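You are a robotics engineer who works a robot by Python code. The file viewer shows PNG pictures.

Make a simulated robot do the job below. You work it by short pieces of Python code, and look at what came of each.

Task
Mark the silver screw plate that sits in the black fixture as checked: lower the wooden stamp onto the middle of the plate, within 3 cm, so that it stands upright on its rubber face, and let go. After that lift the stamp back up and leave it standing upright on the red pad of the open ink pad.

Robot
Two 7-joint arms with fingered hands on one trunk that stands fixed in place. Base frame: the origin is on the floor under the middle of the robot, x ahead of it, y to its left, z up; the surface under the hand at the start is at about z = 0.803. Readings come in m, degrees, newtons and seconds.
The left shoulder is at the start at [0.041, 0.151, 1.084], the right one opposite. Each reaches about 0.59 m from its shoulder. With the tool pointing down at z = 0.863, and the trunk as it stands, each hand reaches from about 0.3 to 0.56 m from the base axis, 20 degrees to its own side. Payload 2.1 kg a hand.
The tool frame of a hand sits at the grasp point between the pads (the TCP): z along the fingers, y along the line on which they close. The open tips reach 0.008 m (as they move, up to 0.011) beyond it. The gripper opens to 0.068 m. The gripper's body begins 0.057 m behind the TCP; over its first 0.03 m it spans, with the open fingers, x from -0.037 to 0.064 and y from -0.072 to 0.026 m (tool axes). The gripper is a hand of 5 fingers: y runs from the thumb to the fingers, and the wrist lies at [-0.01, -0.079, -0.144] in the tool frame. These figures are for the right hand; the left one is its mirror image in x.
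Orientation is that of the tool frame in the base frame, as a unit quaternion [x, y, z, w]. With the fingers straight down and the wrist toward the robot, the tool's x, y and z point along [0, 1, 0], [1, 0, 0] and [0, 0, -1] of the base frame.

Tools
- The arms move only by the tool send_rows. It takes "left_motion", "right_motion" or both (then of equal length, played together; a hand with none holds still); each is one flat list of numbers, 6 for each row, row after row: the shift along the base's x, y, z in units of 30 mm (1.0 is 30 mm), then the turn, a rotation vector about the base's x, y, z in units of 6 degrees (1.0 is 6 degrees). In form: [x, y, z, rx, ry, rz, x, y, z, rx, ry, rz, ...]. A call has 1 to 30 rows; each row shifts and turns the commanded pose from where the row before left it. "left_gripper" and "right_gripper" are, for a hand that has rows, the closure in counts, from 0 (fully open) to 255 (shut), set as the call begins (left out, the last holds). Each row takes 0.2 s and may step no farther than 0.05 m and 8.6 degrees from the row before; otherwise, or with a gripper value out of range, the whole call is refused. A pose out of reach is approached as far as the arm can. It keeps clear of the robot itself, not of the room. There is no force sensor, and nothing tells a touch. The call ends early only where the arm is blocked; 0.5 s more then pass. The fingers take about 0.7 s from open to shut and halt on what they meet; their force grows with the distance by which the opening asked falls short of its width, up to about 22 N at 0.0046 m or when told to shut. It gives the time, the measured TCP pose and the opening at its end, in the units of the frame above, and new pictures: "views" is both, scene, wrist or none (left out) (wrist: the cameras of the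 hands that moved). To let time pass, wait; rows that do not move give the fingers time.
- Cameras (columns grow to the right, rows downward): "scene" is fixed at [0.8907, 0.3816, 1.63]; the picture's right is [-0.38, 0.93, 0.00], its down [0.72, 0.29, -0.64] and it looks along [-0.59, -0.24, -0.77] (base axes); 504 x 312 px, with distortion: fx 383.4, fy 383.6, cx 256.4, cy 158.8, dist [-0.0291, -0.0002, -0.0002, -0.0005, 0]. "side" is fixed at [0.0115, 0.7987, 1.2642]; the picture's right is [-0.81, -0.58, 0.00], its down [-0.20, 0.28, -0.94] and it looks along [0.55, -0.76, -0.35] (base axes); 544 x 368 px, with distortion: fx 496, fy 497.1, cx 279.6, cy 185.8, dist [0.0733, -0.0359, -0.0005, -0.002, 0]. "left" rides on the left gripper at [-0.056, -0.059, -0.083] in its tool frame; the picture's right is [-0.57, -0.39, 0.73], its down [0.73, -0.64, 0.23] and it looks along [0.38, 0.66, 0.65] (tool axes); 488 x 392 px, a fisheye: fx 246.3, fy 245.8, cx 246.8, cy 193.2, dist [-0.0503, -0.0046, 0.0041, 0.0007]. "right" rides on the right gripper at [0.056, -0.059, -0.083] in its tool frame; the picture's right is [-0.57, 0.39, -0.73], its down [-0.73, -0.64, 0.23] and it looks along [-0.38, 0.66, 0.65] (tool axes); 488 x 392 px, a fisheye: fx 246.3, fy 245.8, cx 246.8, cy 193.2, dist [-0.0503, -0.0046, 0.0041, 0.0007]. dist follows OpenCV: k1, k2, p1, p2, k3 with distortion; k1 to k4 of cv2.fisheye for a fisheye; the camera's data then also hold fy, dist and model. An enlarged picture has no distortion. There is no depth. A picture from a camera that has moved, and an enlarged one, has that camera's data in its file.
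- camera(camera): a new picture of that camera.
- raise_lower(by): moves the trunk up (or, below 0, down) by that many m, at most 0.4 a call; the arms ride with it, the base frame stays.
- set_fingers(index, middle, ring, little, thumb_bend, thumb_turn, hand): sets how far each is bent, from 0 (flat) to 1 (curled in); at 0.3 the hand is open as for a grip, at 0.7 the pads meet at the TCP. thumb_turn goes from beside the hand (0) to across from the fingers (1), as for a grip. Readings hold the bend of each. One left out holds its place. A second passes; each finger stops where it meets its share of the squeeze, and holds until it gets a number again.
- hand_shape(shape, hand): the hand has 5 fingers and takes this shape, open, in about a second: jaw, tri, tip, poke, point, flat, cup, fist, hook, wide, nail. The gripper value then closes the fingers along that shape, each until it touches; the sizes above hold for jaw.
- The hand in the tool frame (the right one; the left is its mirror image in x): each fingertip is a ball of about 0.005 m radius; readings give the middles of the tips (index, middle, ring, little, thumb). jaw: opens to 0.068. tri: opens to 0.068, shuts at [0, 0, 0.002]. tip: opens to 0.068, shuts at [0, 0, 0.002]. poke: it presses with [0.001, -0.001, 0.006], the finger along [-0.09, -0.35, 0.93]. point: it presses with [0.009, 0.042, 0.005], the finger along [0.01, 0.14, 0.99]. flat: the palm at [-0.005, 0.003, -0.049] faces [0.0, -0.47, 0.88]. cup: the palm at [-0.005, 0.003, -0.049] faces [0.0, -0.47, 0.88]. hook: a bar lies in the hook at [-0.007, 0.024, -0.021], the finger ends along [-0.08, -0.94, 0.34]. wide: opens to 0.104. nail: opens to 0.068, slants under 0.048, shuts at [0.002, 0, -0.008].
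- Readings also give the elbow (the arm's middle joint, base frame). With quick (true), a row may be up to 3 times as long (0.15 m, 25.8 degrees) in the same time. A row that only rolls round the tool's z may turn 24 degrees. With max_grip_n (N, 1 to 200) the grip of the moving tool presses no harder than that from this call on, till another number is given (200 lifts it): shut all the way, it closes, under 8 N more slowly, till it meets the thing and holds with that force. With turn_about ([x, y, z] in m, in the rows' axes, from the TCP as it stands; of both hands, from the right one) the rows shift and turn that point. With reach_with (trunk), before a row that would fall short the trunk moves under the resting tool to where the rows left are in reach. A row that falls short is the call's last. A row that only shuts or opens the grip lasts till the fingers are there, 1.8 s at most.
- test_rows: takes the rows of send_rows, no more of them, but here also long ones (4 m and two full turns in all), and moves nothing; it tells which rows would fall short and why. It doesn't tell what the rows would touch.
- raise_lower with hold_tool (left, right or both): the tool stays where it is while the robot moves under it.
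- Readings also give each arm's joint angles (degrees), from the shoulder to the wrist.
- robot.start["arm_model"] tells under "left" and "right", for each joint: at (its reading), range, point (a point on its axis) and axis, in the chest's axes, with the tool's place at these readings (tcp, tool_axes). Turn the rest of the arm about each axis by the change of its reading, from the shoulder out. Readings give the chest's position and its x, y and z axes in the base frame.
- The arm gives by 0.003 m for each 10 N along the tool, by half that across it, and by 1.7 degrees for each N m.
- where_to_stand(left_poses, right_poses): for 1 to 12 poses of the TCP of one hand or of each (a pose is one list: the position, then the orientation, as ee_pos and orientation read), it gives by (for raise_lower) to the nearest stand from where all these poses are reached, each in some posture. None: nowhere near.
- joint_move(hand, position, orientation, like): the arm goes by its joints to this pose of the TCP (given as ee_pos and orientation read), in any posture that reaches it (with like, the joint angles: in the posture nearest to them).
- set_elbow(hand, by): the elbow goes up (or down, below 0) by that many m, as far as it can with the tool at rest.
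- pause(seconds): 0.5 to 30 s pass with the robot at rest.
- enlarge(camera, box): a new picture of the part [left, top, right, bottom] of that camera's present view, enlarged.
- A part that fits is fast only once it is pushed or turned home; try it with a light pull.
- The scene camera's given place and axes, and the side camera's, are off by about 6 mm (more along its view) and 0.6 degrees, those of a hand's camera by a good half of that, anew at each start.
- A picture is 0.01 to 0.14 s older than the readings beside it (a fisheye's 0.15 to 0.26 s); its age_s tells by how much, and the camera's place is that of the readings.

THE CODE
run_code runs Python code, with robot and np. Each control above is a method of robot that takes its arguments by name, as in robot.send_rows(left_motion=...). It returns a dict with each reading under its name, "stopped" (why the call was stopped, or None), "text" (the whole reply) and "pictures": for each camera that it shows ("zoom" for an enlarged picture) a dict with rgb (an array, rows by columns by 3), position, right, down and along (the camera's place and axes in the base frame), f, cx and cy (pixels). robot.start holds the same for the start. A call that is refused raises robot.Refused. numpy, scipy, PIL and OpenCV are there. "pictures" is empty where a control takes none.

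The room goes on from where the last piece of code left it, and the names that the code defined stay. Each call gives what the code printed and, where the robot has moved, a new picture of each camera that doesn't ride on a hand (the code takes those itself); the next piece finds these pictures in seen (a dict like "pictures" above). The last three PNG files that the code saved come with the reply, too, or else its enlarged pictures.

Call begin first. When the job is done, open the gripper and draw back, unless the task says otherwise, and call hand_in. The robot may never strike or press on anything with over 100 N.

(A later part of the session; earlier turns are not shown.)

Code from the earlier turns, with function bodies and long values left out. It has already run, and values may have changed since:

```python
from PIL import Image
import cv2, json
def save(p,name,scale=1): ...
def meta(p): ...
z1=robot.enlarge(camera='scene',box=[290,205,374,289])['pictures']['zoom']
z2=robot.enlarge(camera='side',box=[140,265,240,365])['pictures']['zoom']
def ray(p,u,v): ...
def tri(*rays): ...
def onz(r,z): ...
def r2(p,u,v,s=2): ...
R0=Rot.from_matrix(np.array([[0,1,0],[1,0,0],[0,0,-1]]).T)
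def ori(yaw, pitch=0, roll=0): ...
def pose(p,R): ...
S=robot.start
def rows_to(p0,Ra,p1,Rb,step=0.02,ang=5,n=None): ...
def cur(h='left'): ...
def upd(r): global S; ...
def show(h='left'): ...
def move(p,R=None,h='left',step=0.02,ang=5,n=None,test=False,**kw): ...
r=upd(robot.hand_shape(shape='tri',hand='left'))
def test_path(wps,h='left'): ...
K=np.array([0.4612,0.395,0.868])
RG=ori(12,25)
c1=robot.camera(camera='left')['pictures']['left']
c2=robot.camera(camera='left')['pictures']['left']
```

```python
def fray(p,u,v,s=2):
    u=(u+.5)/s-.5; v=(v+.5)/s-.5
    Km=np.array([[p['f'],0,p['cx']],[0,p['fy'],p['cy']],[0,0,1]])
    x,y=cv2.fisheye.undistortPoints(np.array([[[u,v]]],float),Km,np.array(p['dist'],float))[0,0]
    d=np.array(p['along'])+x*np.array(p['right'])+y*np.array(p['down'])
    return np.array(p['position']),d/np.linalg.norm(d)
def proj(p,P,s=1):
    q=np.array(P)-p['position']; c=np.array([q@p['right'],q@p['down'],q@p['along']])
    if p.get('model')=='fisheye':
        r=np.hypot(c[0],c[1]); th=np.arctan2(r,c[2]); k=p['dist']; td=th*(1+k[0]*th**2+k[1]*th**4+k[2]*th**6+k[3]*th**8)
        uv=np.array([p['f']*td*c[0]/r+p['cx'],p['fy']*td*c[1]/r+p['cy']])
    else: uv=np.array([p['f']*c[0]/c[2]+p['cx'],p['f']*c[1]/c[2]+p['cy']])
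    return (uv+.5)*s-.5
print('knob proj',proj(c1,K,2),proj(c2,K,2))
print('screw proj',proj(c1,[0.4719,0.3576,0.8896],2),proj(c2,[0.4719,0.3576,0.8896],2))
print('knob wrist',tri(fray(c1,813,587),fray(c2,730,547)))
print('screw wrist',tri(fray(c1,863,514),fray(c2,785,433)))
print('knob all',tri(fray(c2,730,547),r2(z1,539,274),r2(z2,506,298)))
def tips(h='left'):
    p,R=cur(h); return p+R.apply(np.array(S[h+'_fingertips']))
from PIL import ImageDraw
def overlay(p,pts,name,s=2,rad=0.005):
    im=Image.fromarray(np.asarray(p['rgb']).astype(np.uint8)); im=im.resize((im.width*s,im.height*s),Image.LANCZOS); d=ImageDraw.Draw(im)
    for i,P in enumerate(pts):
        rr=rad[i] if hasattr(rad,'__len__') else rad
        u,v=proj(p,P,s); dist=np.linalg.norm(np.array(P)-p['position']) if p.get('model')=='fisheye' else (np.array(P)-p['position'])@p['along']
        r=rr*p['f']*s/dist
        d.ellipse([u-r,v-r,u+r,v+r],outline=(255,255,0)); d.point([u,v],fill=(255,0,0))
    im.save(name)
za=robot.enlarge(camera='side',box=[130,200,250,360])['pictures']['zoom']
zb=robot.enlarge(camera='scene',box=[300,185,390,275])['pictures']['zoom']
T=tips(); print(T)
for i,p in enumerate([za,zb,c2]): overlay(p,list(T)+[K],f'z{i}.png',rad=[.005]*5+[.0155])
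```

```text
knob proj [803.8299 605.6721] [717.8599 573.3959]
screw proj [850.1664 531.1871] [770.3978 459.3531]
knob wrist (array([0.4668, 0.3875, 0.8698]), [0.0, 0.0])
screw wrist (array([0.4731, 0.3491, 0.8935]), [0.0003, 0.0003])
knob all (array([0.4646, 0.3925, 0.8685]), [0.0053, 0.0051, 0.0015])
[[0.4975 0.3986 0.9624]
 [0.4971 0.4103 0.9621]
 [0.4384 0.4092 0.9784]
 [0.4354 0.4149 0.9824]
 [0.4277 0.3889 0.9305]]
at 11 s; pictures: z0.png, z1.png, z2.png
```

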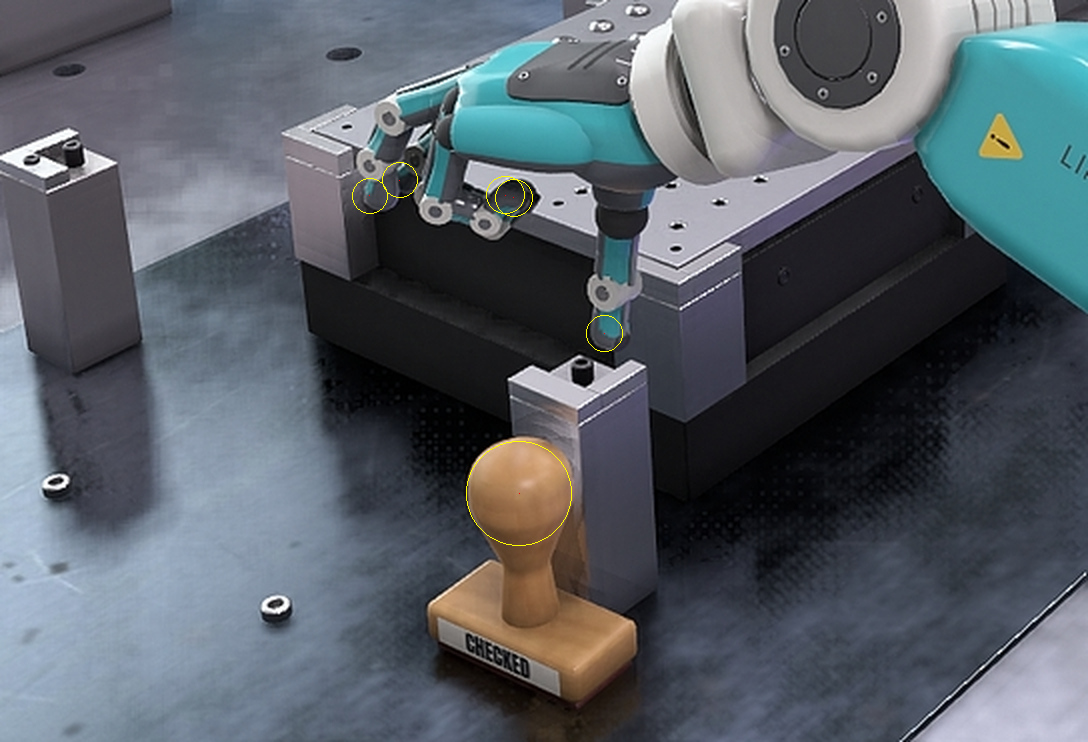

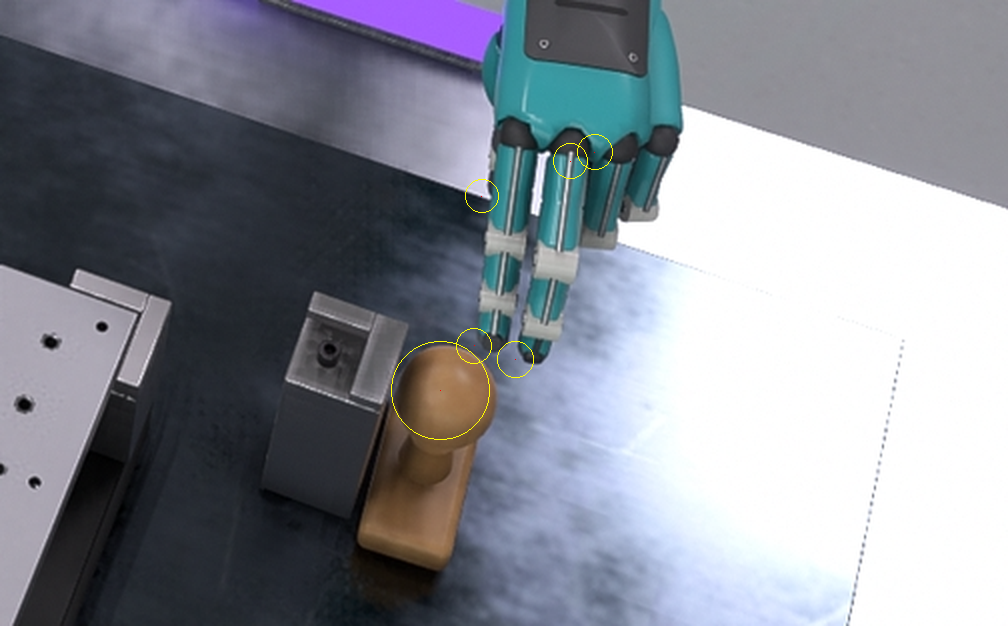

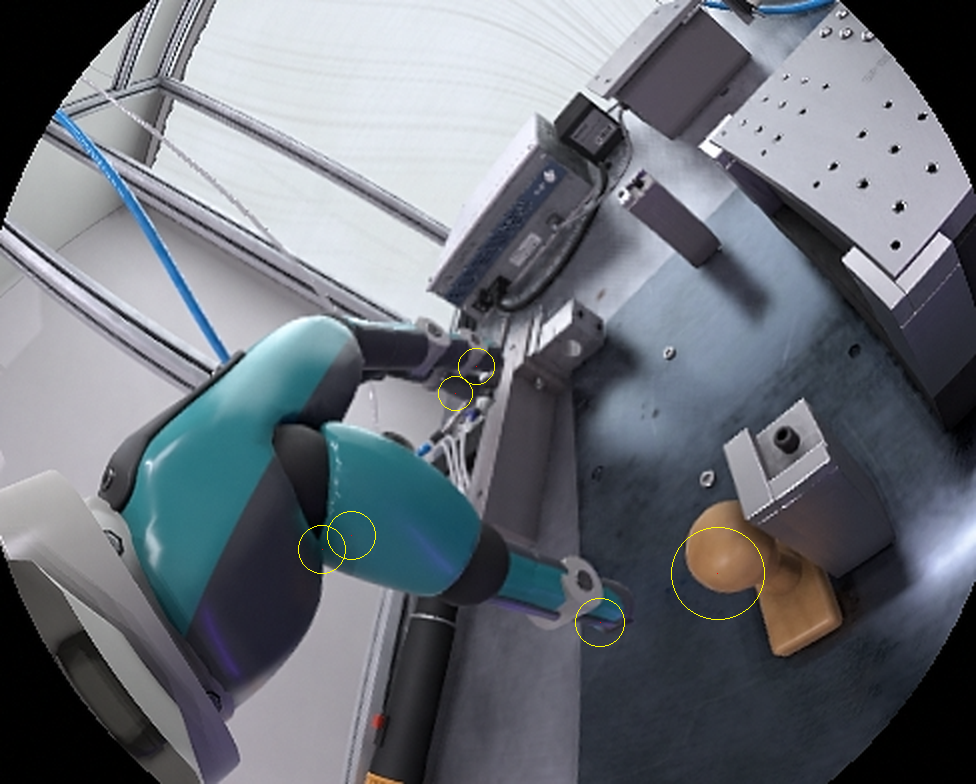

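```python
zc=robot.enlarge(camera='side',box=[140,215,230,280])['pictures']['zoom']
zd=robot.enlarge(camera='scene',box=[315,205,385,257])['pictures']['zoom']
ze=robot.enlarge(camera='left',box=[200,140,400,330])['pictures']['zoom']
for i,p in enumerate([zc,zd,ze]):
    overlay(p,list(T[[0,1,4]]),f'z{i}.png'); print([proj(p,t,2) for t in T[[0,1,4]]])
print(tri(r2(za,513,492),r2(zb,426,404),fray(c2,722,559)))
```

```text
[array([250.6332, 268.8968]), array([176.5122, 307.5571]), array([750.6663, 644.6054])]
[array([393.4427, 359.1983]), array([464.2715, 382.4006]), array([406.8541, 100.3796])]
[array([163.4646, 219.5062]), array([125.2768, 267.4458]), array([409.922, 733.332])]
(array([0.4663, 0.3928, 0.8658]), [0.0005, 0.0007, 0.0007])
at 11 s; pictures: z0.png, z1.png, z2.png
```

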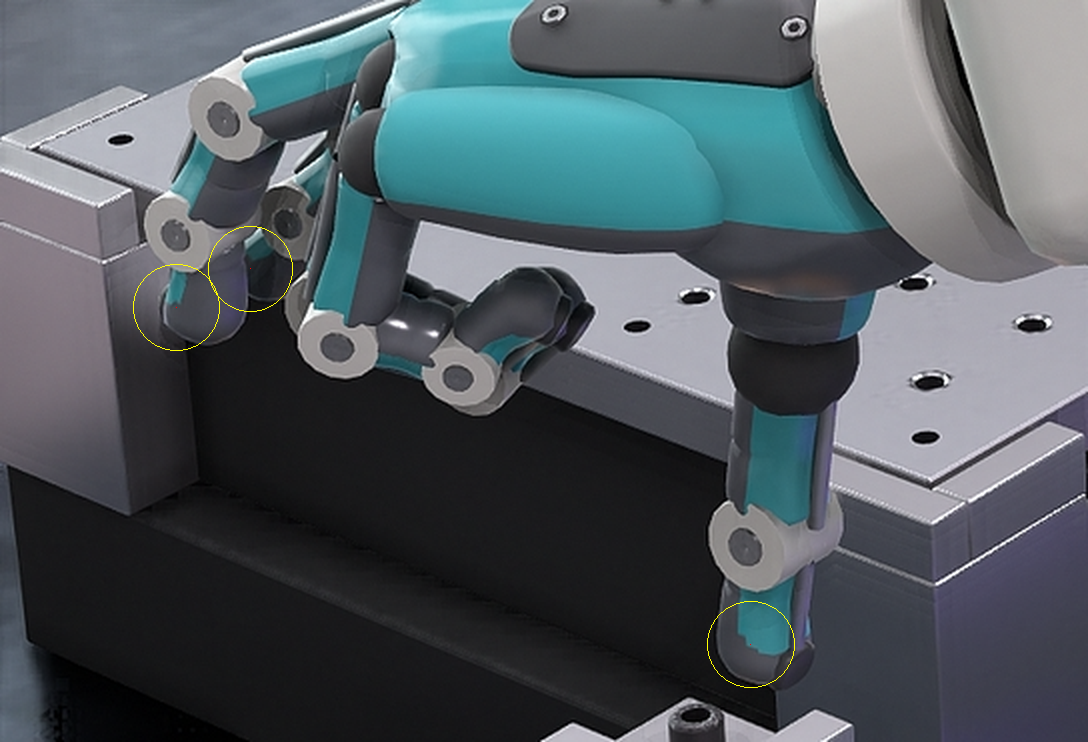

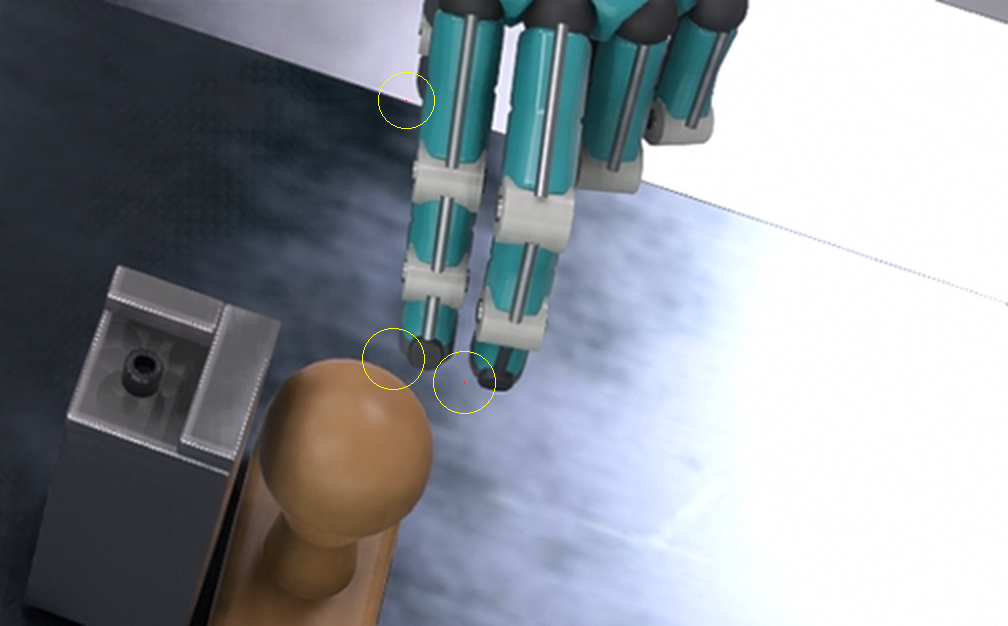

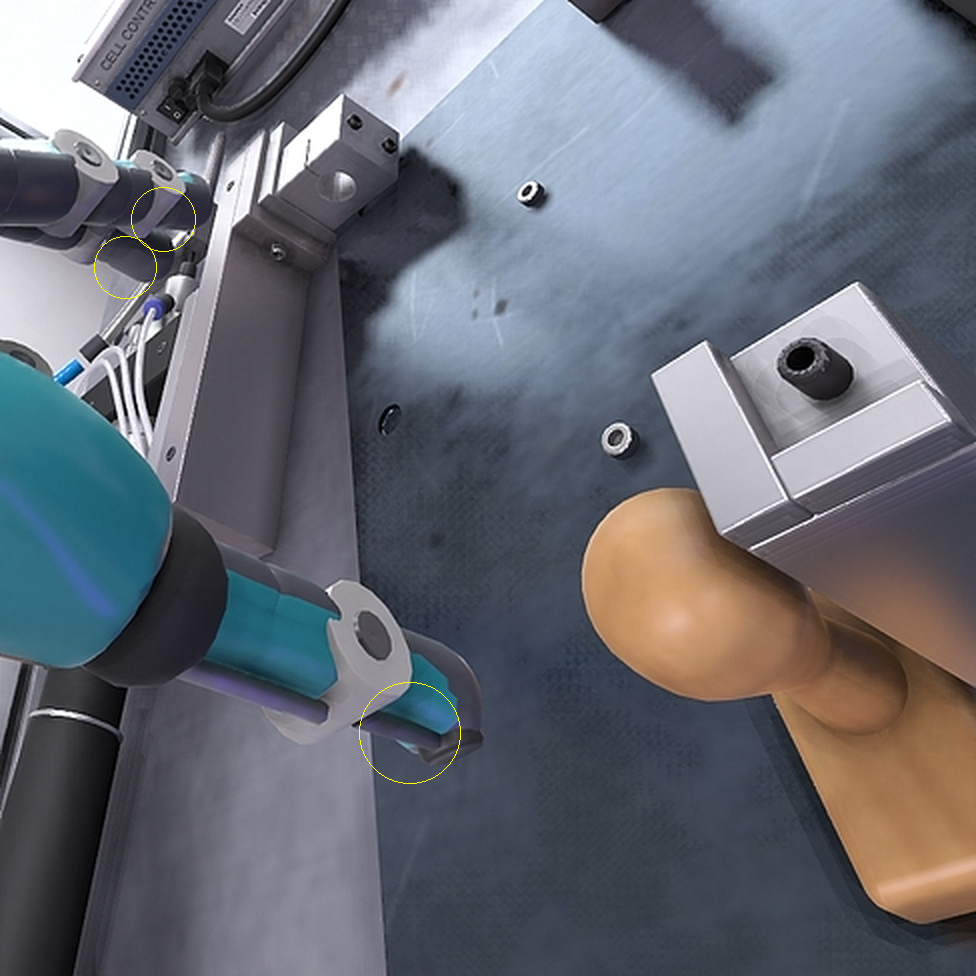

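```python
OFF={'scene':(0.0055,-0.0031),'side':(0.0023,-0.0005)}
def corr(p,cam):
    q=dict(p); a,b=OFF[cam]; q['position']=np.array(p['position'])-a*np.array(p['right'])-b*np.array(p['down']); return q
def zoom(cam,box):
    z=robot.enlarge(camera=cam,box=[int(b) for b in box])['pictures']['zoom']
    return corr(z,cam) if cam in OFF else z
print(tri(r2(corr(za,'side'),521,489),r2(corr(zb,'scene'),445,395)))
K=np.array([0.4663,0.3925,0.866])
G=K-RG.apply([0.0005,0,0.001])
move(G+[0,0,.03],RG,step=0.012)
T=tips()
za=zoom('side',[135,255,235,360]); zb=zoom('scene',[305,205,385,275]); c3=robot.camera(camera='left')['pictures']['left']
for i,p in enumerate([za,zb,c3]): overlay(p,list(T[[0,1,4]])+[K],f'z{i}.png',rad=[.005]*3+[.0155])
```

```text
(array([0.4664, 0.3926, 0.8656]), [0.0, 0.0])
left pos [0.4673 0.3905 0.8957] yaw,pitch,roll [12.  25.1  0.1] w 0.0642 q [83.0, 75.8, -66.3, 79.9, 62.8, -38.1, 24.6] elbow [0.1311, 0.3563, 0.9692]
at 13 s; pictures: scene, side, z0.png, z1.png, z2.png
```

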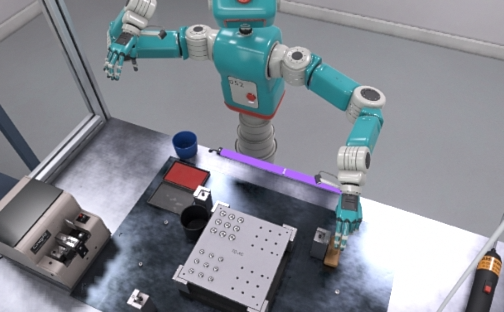

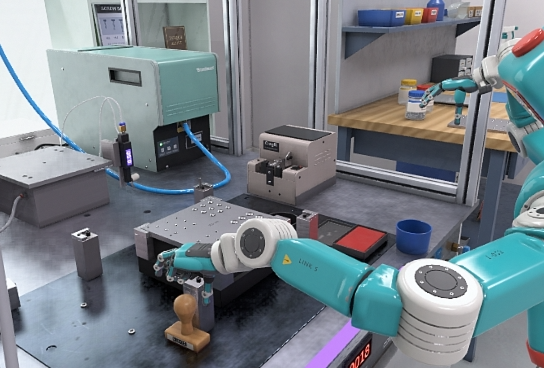

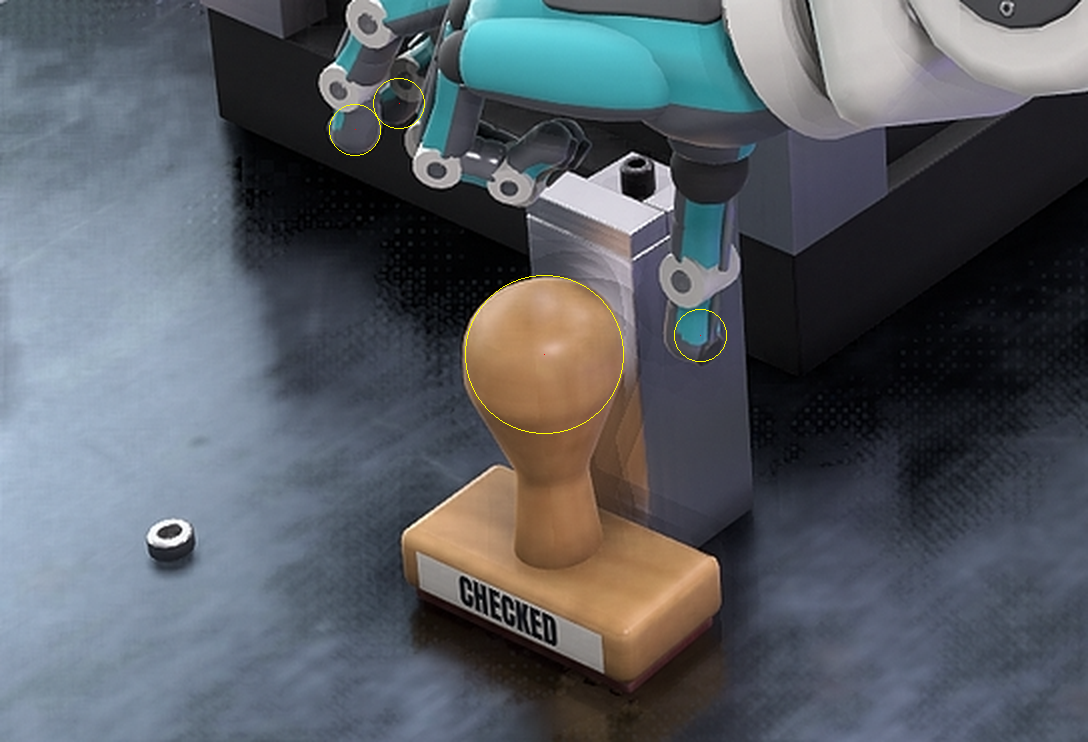

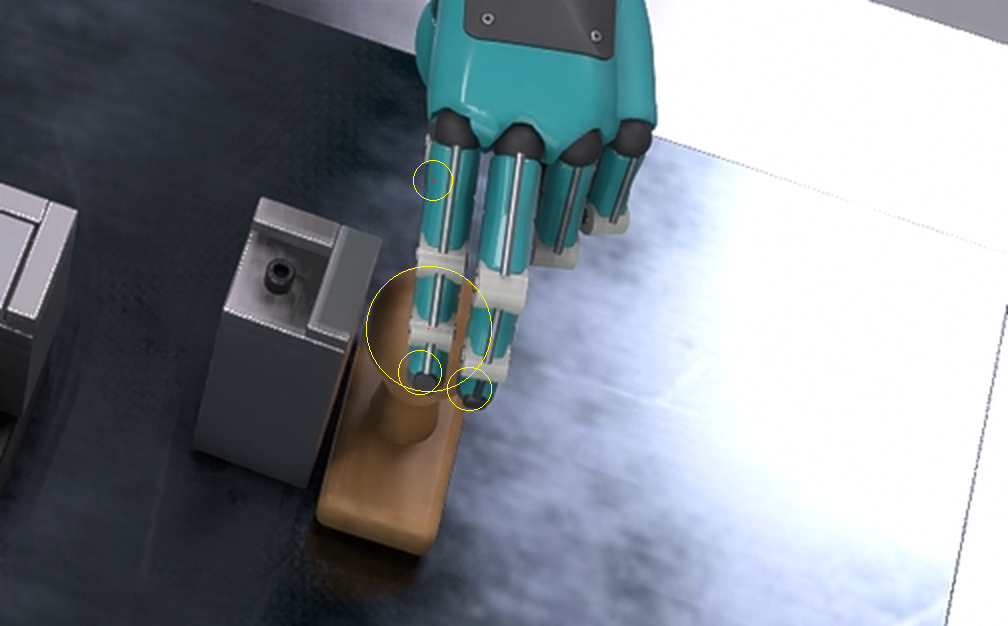

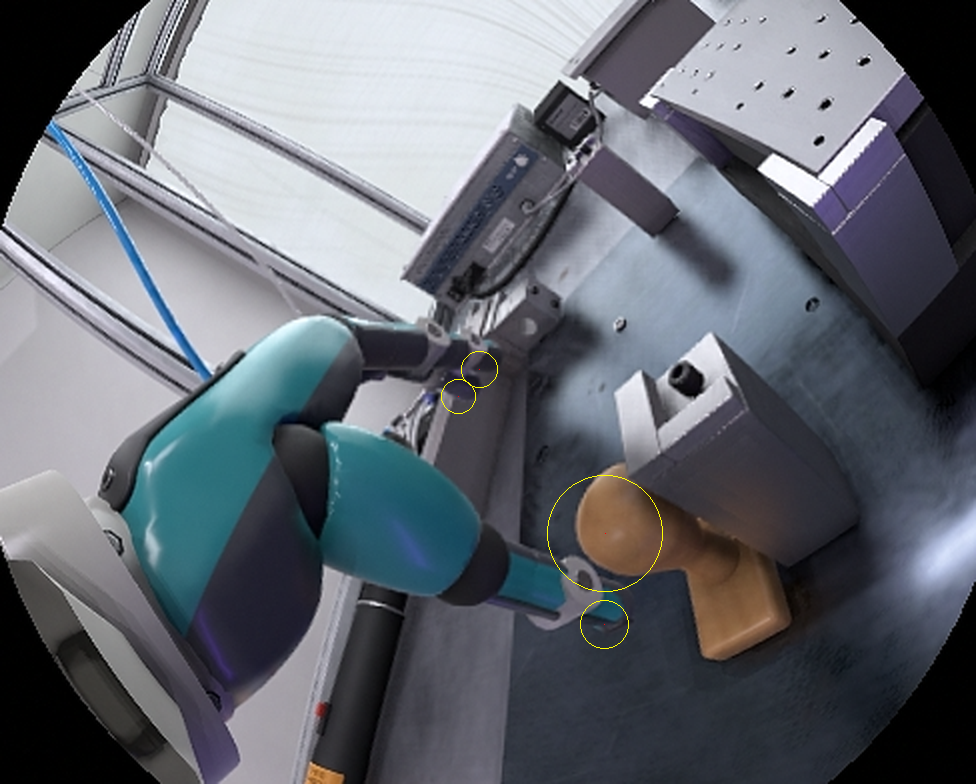

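```python
move(G,RG,step=0.008)
T=tips()
za=zoom('side',[135,255,235,360]); zb=zoom('scene',[305,205,385,275]); c3=robot.camera(camera='left')['pictures']['left']
for i,p in enumerate([za,zb,c3]): overlay(p,list(T[[0,1,4]])+[K],f'z{i}.png',rad=[.005]*3+[.0155])
p,R=cur(); print('knob in tool',R.inv().apply(K-p))
```

```text
left pos [0.465  0.3937 0.8682] yaw,pitch,roll [12.3 25.1 -0.4] w 0.0642 q [77.9, 76.6, -67.6, 80.0, 60.7, -31.9, 28.2] elbow [0.1243, 0.3581, 0.9635]
knob in tool [-0.0014 -0.      0.0024]
at 14 s; pictures: scene, side, z0.png, z1.png, z2.png
```

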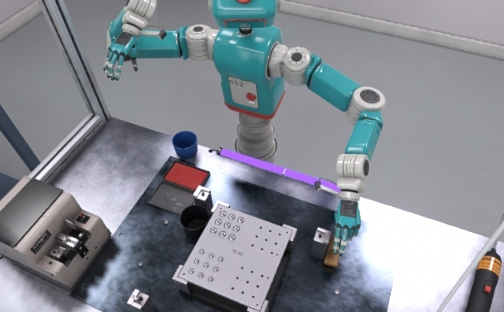

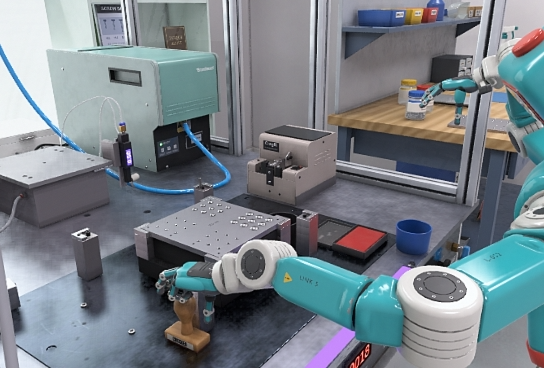

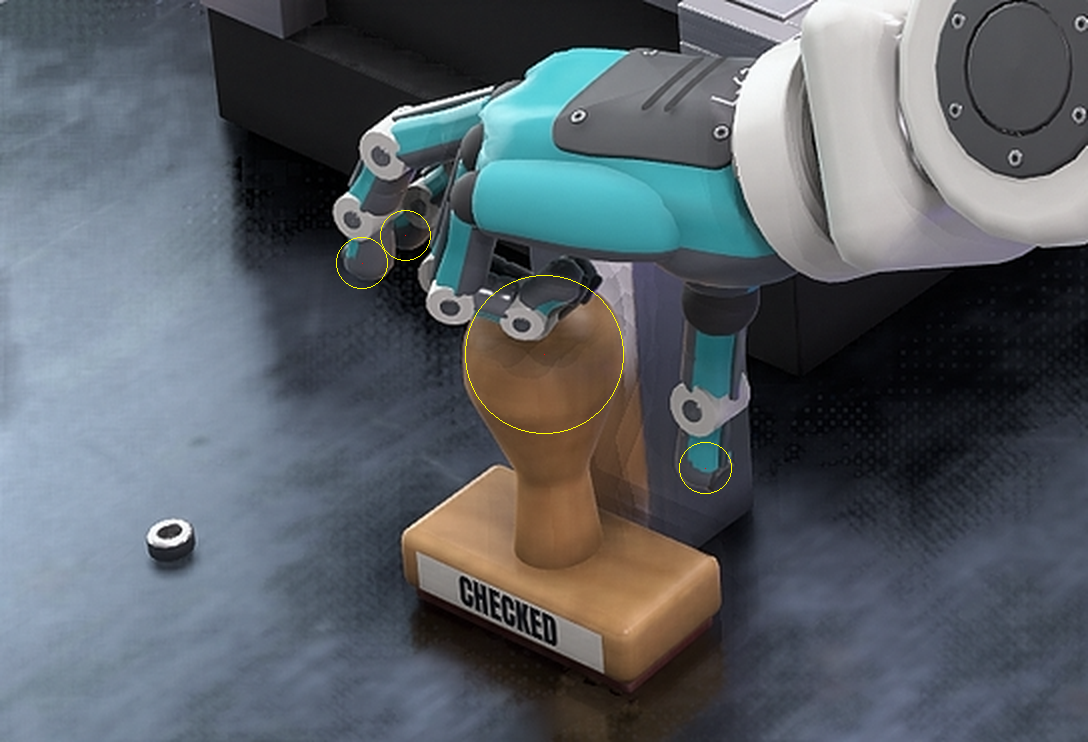

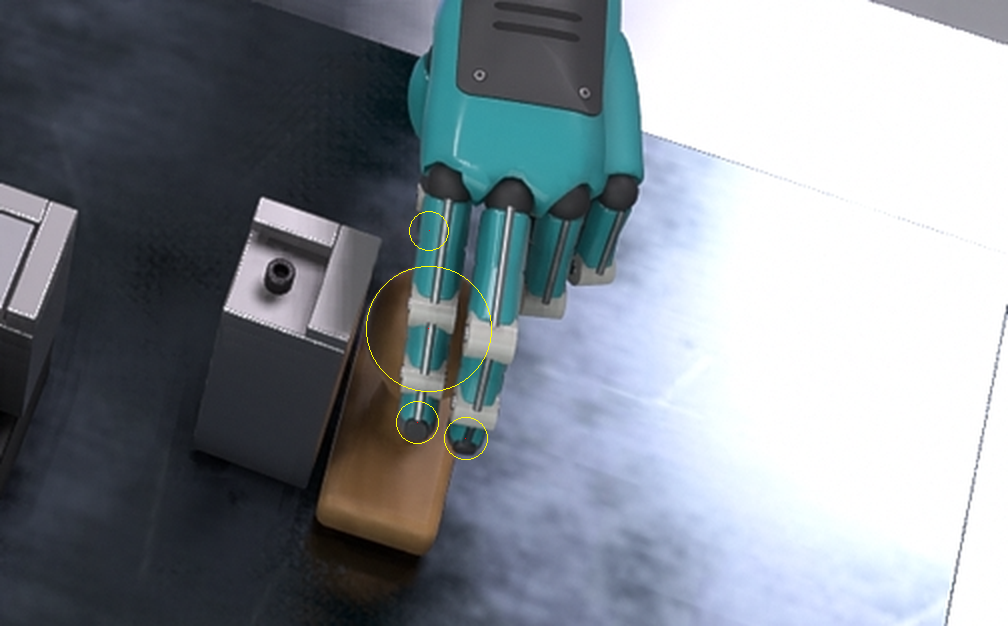

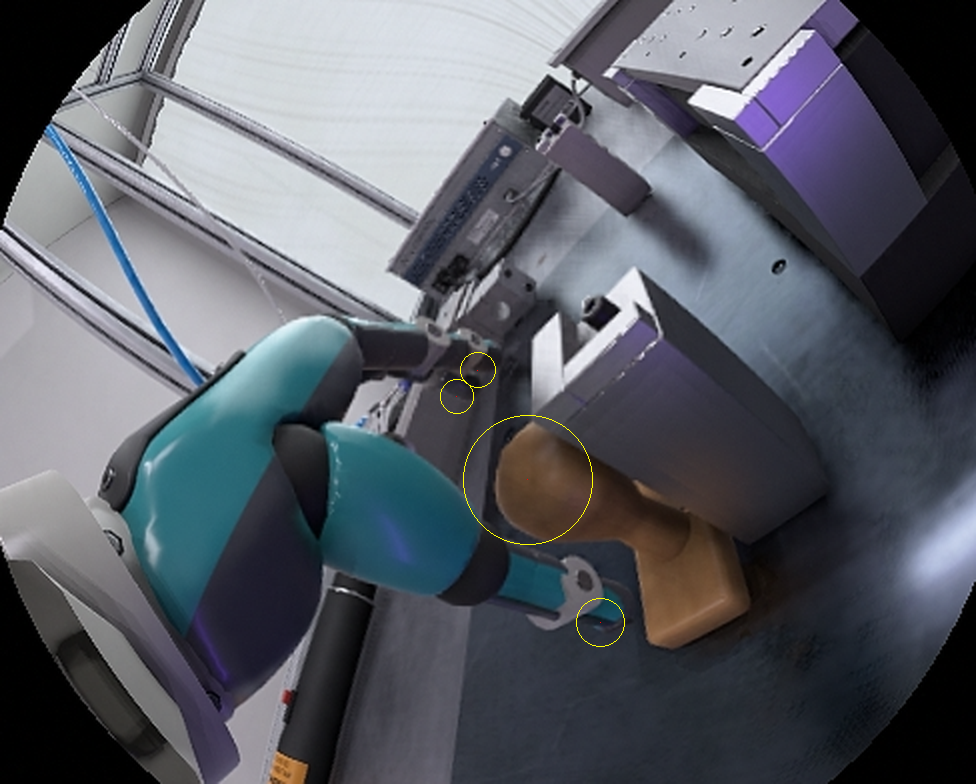

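```python
ze=zoom('left',[200,150,390,330]); overlay(ze,list(T[[0,1,4]])+[K],'z0.png',rad=[.005]*3+[.0155]); print(meta(ze))
r=upd(robot.pause(seconds=0.5)); show()
```

```text
{'position': array([0.3892, 0.3198, 0.9188]), 'right': array([ 0.079 , -0.568 , -0.8192]), 'down': array([-0.6224,  0.6138, -0.4856]), 'along': array([ 0.7787,  0.5482, -0.305 ]), 'f': 479.4, 'cx': 105.6, 'cy': 110.4, 'age_s': 0.233}
left pos [0.4649 0.3937 0.8683] yaw,pitch,roll [12.3 25.1 -0.4] w 0.0642 q [78.0, 76.6, -67.6, 80.0, 60.7, -31.9, 28.1] elbow [0.1243, 0.3581, 0.9635]
at 14 s; pictures: scene, side, z0.png
```

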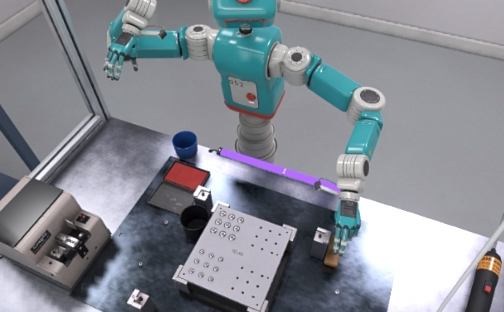

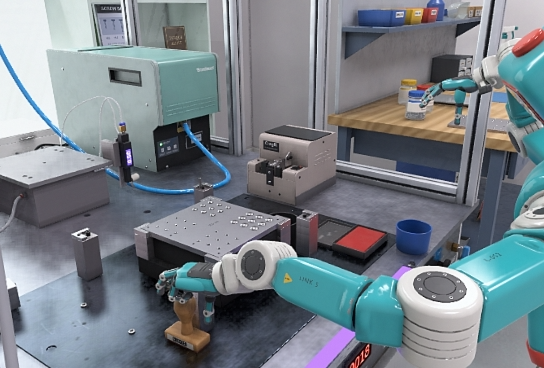

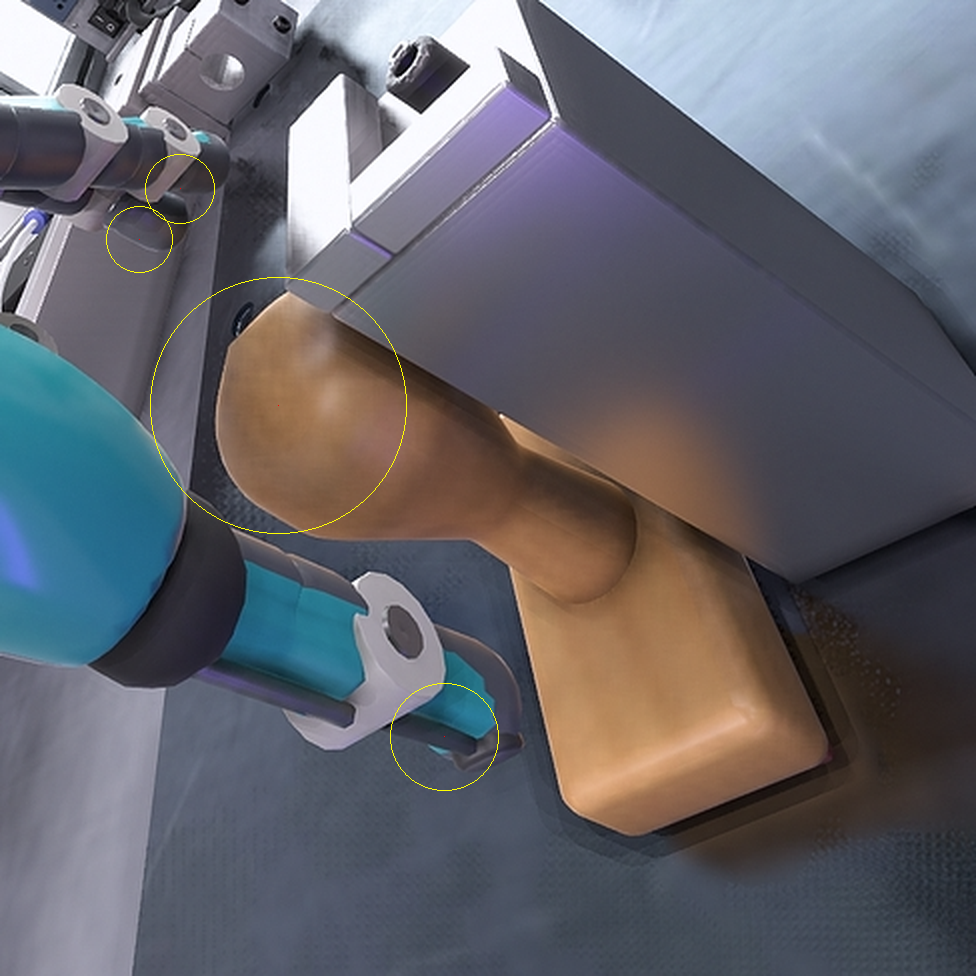

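```python
z1c=corr(z1,'scene'); z2c=corr(z2,'side')
P=[]
for a,b in [((496,199),(598,174)),((471,283),(487,124)),((398,165),(707,101)),((542,447),(360,487)),((446,423),(458,414))]:
    x=tri(r2(z1c,*a),r2(z2c,*b)); P.append(x[0]); print(x,proj(ze,x[0],2))
for q in [(690,513),(594,594)]:
    x=onz(r2(z2c,*q),0.821); P.append(x); print(x,proj(ze,x,2))
x=onz(r2(z2c,725,462),0.803); P.append(x); print(x,proj(ze,x,2))
x=onz(r2(z2c,684,582),0.803); P.append(x); print(x,proj(ze,x,2))
overlay(ze,P,'z0.png',rad=.001)
```

```text
(array([0.4586, 0.3747, 0.8865]), [0.0, 0.0]) [219.6142 284.3245]
(array([0.4879, 0.375 , 0.887 ]), [0.0002, 0.0002]) [231.7801 122.1326]
(array([0.459 , 0.3447, 0.8873]), [0.0002, 0.0002]) [423.1943  62.5854]
(array([0.4953, 0.4084, 0.8205]), [0.0009, 0.0009]) [441.2806 436.298 ]
(array([0.4983, 0.3798, 0.8193]), [0.0007, 0.0007]) [574.3516 332.6848]
[0.4374 0.377  0.821 ] [711.139  732.3238]
[0.4354 0.4049 0.821 ] [514.067  826.6776]
[0.4602 0.3436 0.803 ] [1016.259   467.5448]
[0.441  0.3761 0.803 ] [814.3808 748.737 ]
at 14 s; pictures: z0.png
```

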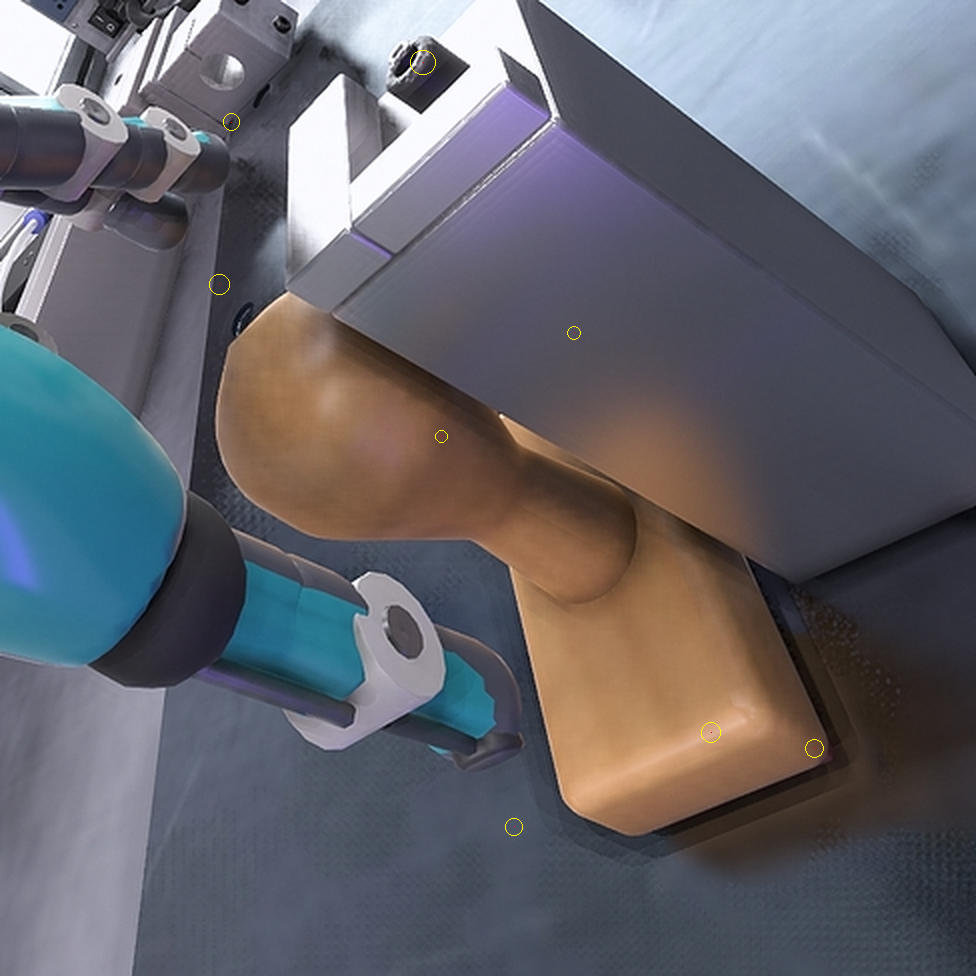

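```python
T=tips()
ze=zoom('left',[200,150,390,330]); overlay(ze,list(T[[0,1,4]])+[K]+P,'z0.png',rad=[.005]*3+[.0155]+[.001]*len(P))
za=zoom('side',[145,265,225,335]); overlay(za,list(T[[0,1,4]])+[K],'z1.png',rad=[.005]*3+[.0155])
```

```text
at 14 s; pictures: z0.png, z1.png
```

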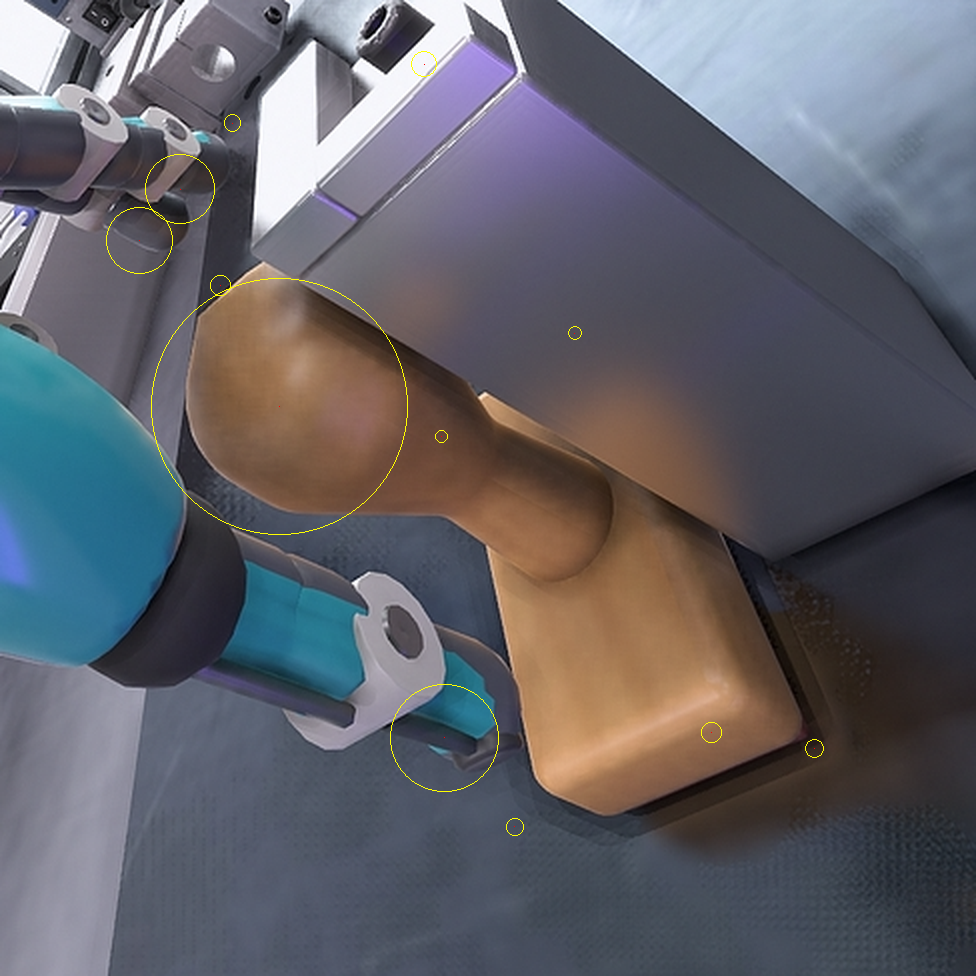

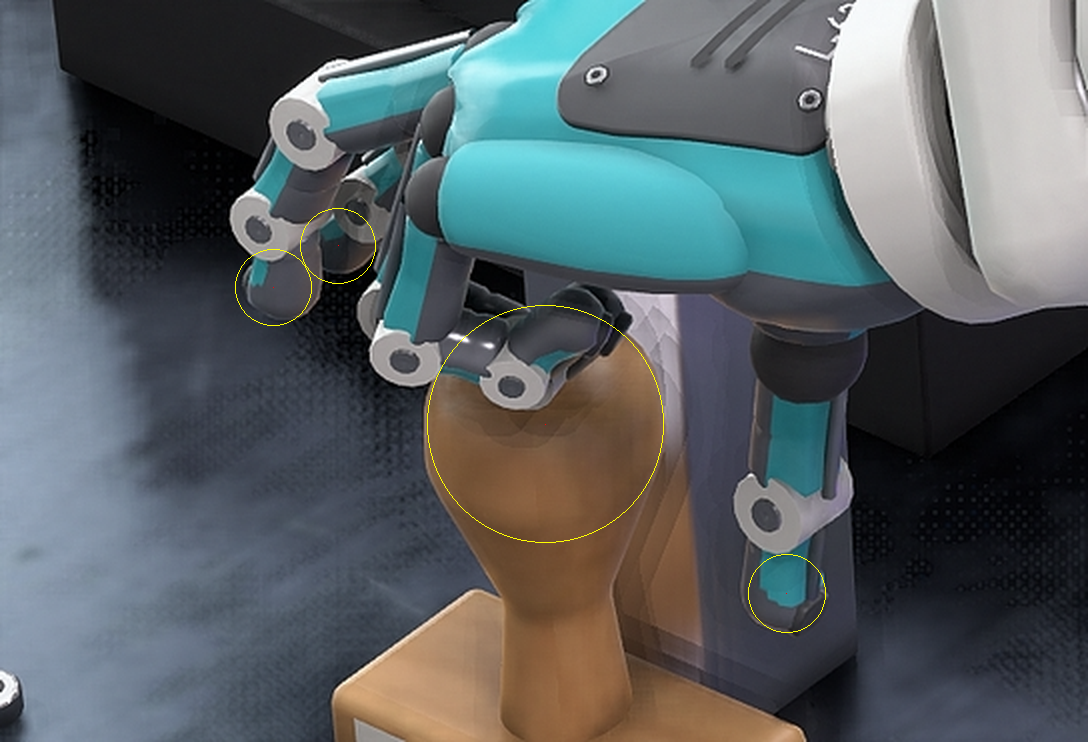

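```python
def rel(d,h='left',n=1,rot=(0,0,0),**kw):
    rows=[float(v) for v in list(np.array(d)/n/0.03)+list(np.array(rot)/n/6)]*n
    r=upd(robot.send_rows(**{h+'_motion':rows},**kw)); show(h); return r
def rest(t=0.5): upd(robot.pause(seconds=t))
rel([0.001,-0.0015,-0.003],n=2)
rel([0,0,0],n=3,left_gripper=100); rest(); show()
print(S['left_fingertips']); p,R=cur(); print('knob in tool',R.inv().apply(K-p))
T=tips()
ze=zoom('left',[200,150,390,330]); overlay(ze,list(T[[0,1,4]])+[K],'z0.png',rad=[.005]*3+[.0155])
za=zoom('side',[145,265,225,335]); overlay(za,list(T[[0,1,4]])+[K],'z1.png',rad=[.005]*3+[.0155])
zb=zoom('scene',[310,215,375,270]); overlay(zb,list(T[[0,1,4]])+[K],'z2.png',rad=[.005]*3+[.0155])
```

```text
left pos [0.466  0.3906 0.8641] yaw,pitch,roll [12.3 25.  -0.5] w 0.0642 q [77.5, 76.0, -67.7, 79.8, 59.6, -31.6, 29.2] elbow [0.1271, 0.3572, 0.9647]
left pos [0.466  0.3904 0.8641] yaw,pitch,roll [12.2 25.2 -0.5] w 0.0439 q [77.5, 76.0, -67.7, 79.8, 59.6, -31.6, 29.2] elbow [0.1271, 0.3572, 0.9647]
left pos [0.466  0.3904 0.8641] yaw,pitch,roll [12.2 25.2 -0.5] w 0.0439 q [77.5, 76.0, -67.7, 79.8, 59.6, -31.6, 29.2] elbow [0.1271, 0.3572, 0.9647]
[[-0.0058, 0.0251, 0.0027], [0.0057, 0.0263, 0.0032], [0.0164, -0.0039, -0.0371], [0.0236, -0.0058, -0.0404], [-0.0003, -0.0266, 0.0021]]
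knob in tool [ 0.002   0.0015 -0.0014]
at 17 s; pictures: scene, side, z0.png, z1.png, z2.png
```

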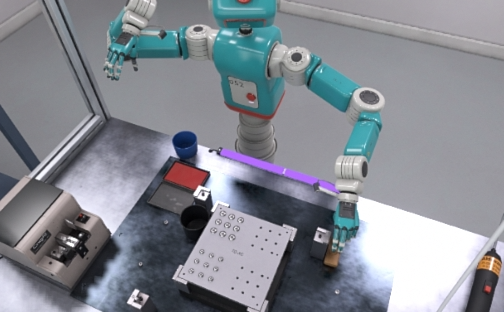

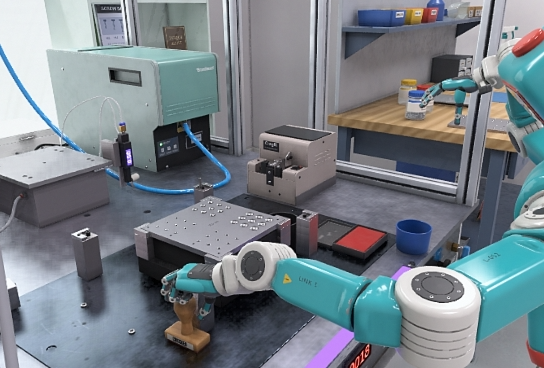

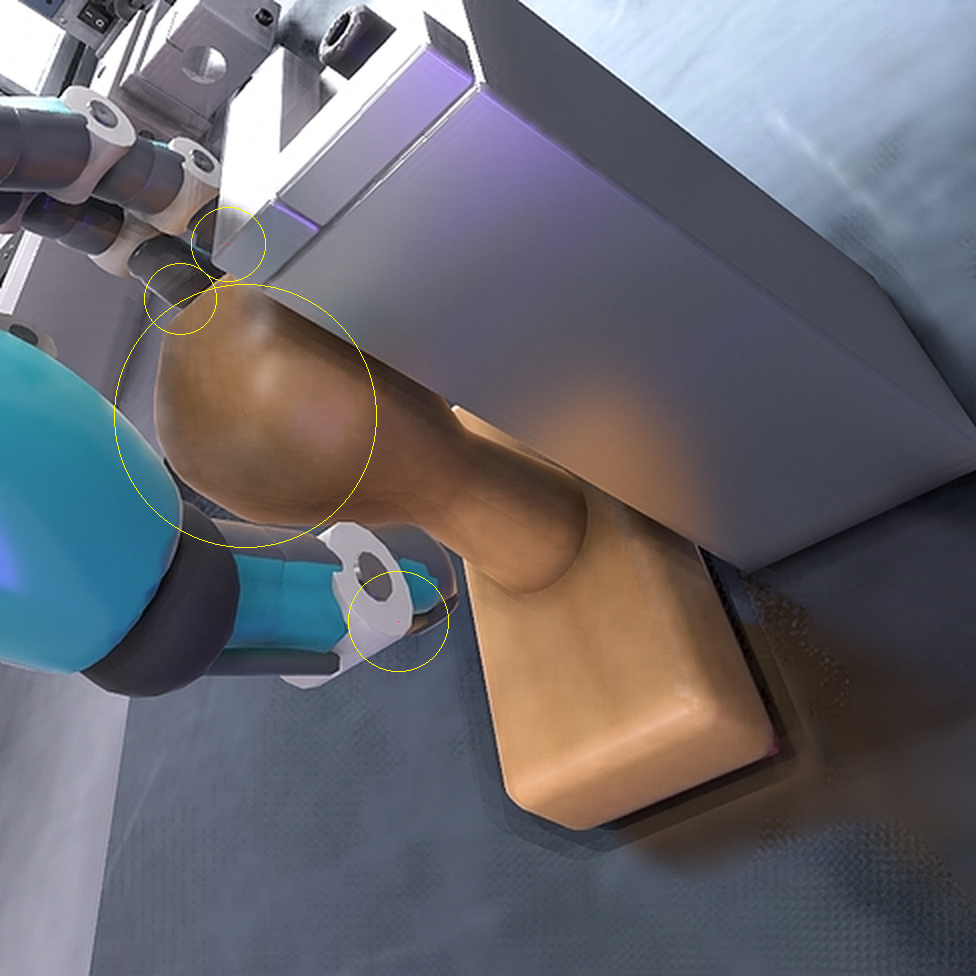

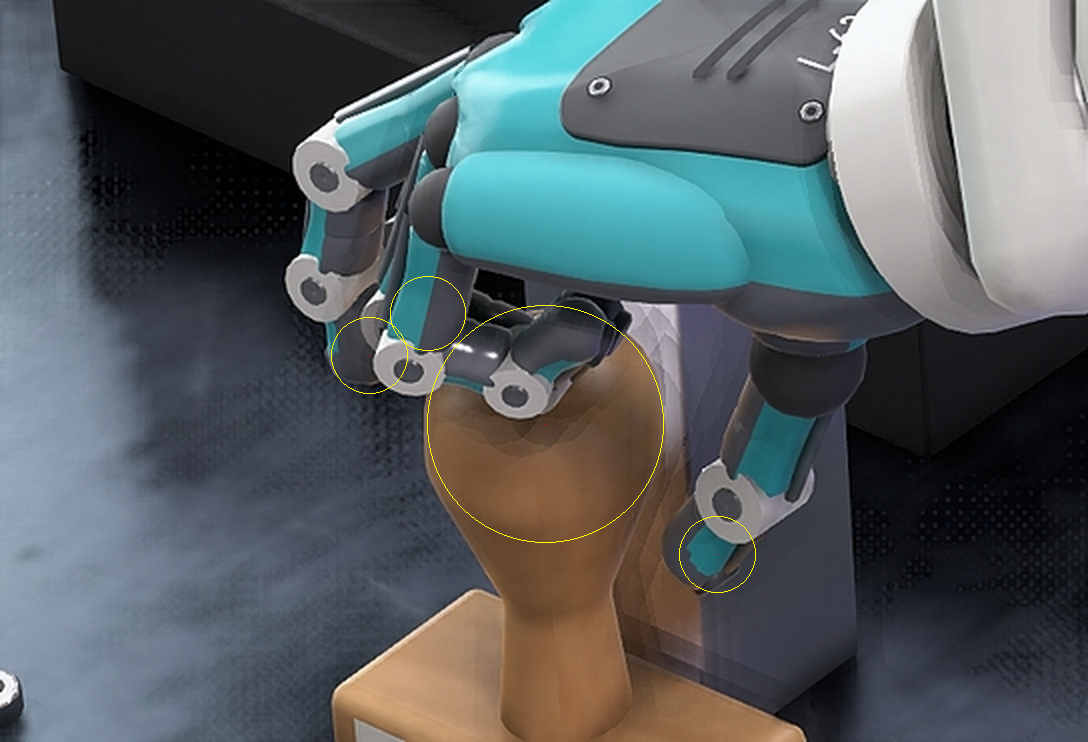

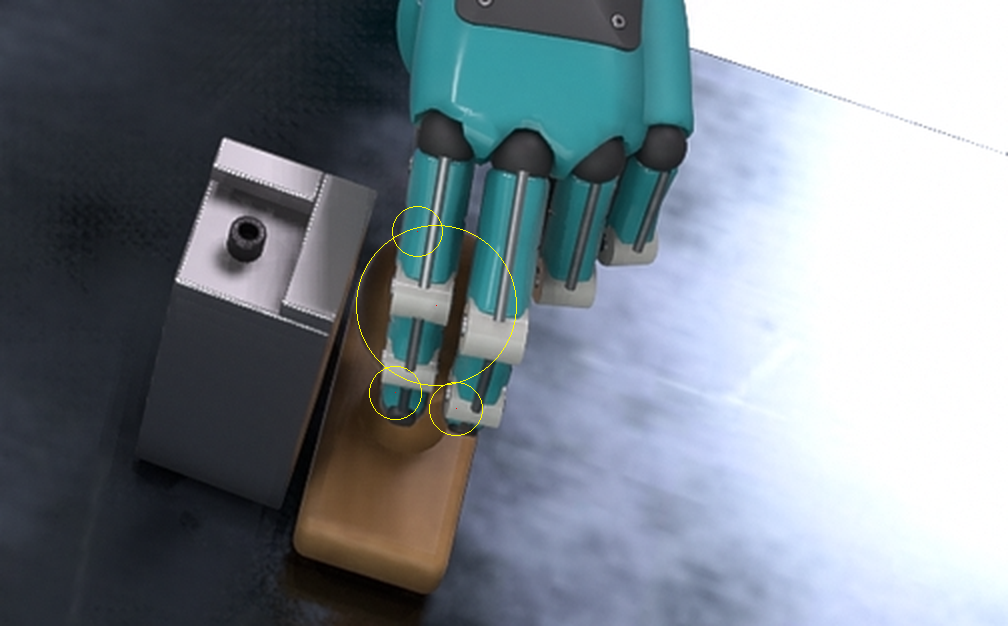

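```python
rel([0,0,0],n=6,left_gripper=255,max_grip_n=7); rest(); show()
print(S['left_fingertips'],S['left_bend']); p,R=cur(); print('knob in tool',R.inv().apply(K-p))
T=tips()
ze=zoom('left',[200,150,390,330]); overlay(ze,list(T[[0,1,4]])+[K],'z0.png',rad=[.005]*3+[.0155]); ze_grip=ze
za=zoom('side',[135,255,235,360]); overlay(za,list(T[[0,1,4]])+[K],'z1.png',rad=[.005]*3+[.0155])
zb=zoom('scene',[310,215,375,270]); overlay(zb,list(T[[0,1,4]])+[K],'z2.png',rad=[.005]*3+[.0155])
```

```text
left pos [0.466  0.3904 0.8641] yaw,pitch,roll [12.2 25.2 -0.5] w 0.0239 q [77.5, 76.0, -67.7, 79.8, 59.6, -31.6, 29.2] elbow [0.1271, 0.3572, 0.9647]
left pos [0.466  0.3904 0.8641] yaw,pitch,roll [12.2 25.2 -0.5] w 0.0239 q [77.5, 76.0, -67.7, 79.8, 59.6, -31.6, 29.2] elbow [0.1271, 0.3572, 0.9647]
[[-0.006, 0.0144, 0.0028], [0.0052, 0.0154, 0.0036], [0.0176, -0.0059, -0.0419], [0.0245, -0.0058, -0.0466], [-0.0004, -0.0208, 0.0015]] [0.58, 0.57, 1.0, 1.0, 0.53, 1.0]
knob in tool [ 0.002   0.0015 -0.0014]
at 19 s; pictures: scene, side, z0.png, z1.png, z2.png
```

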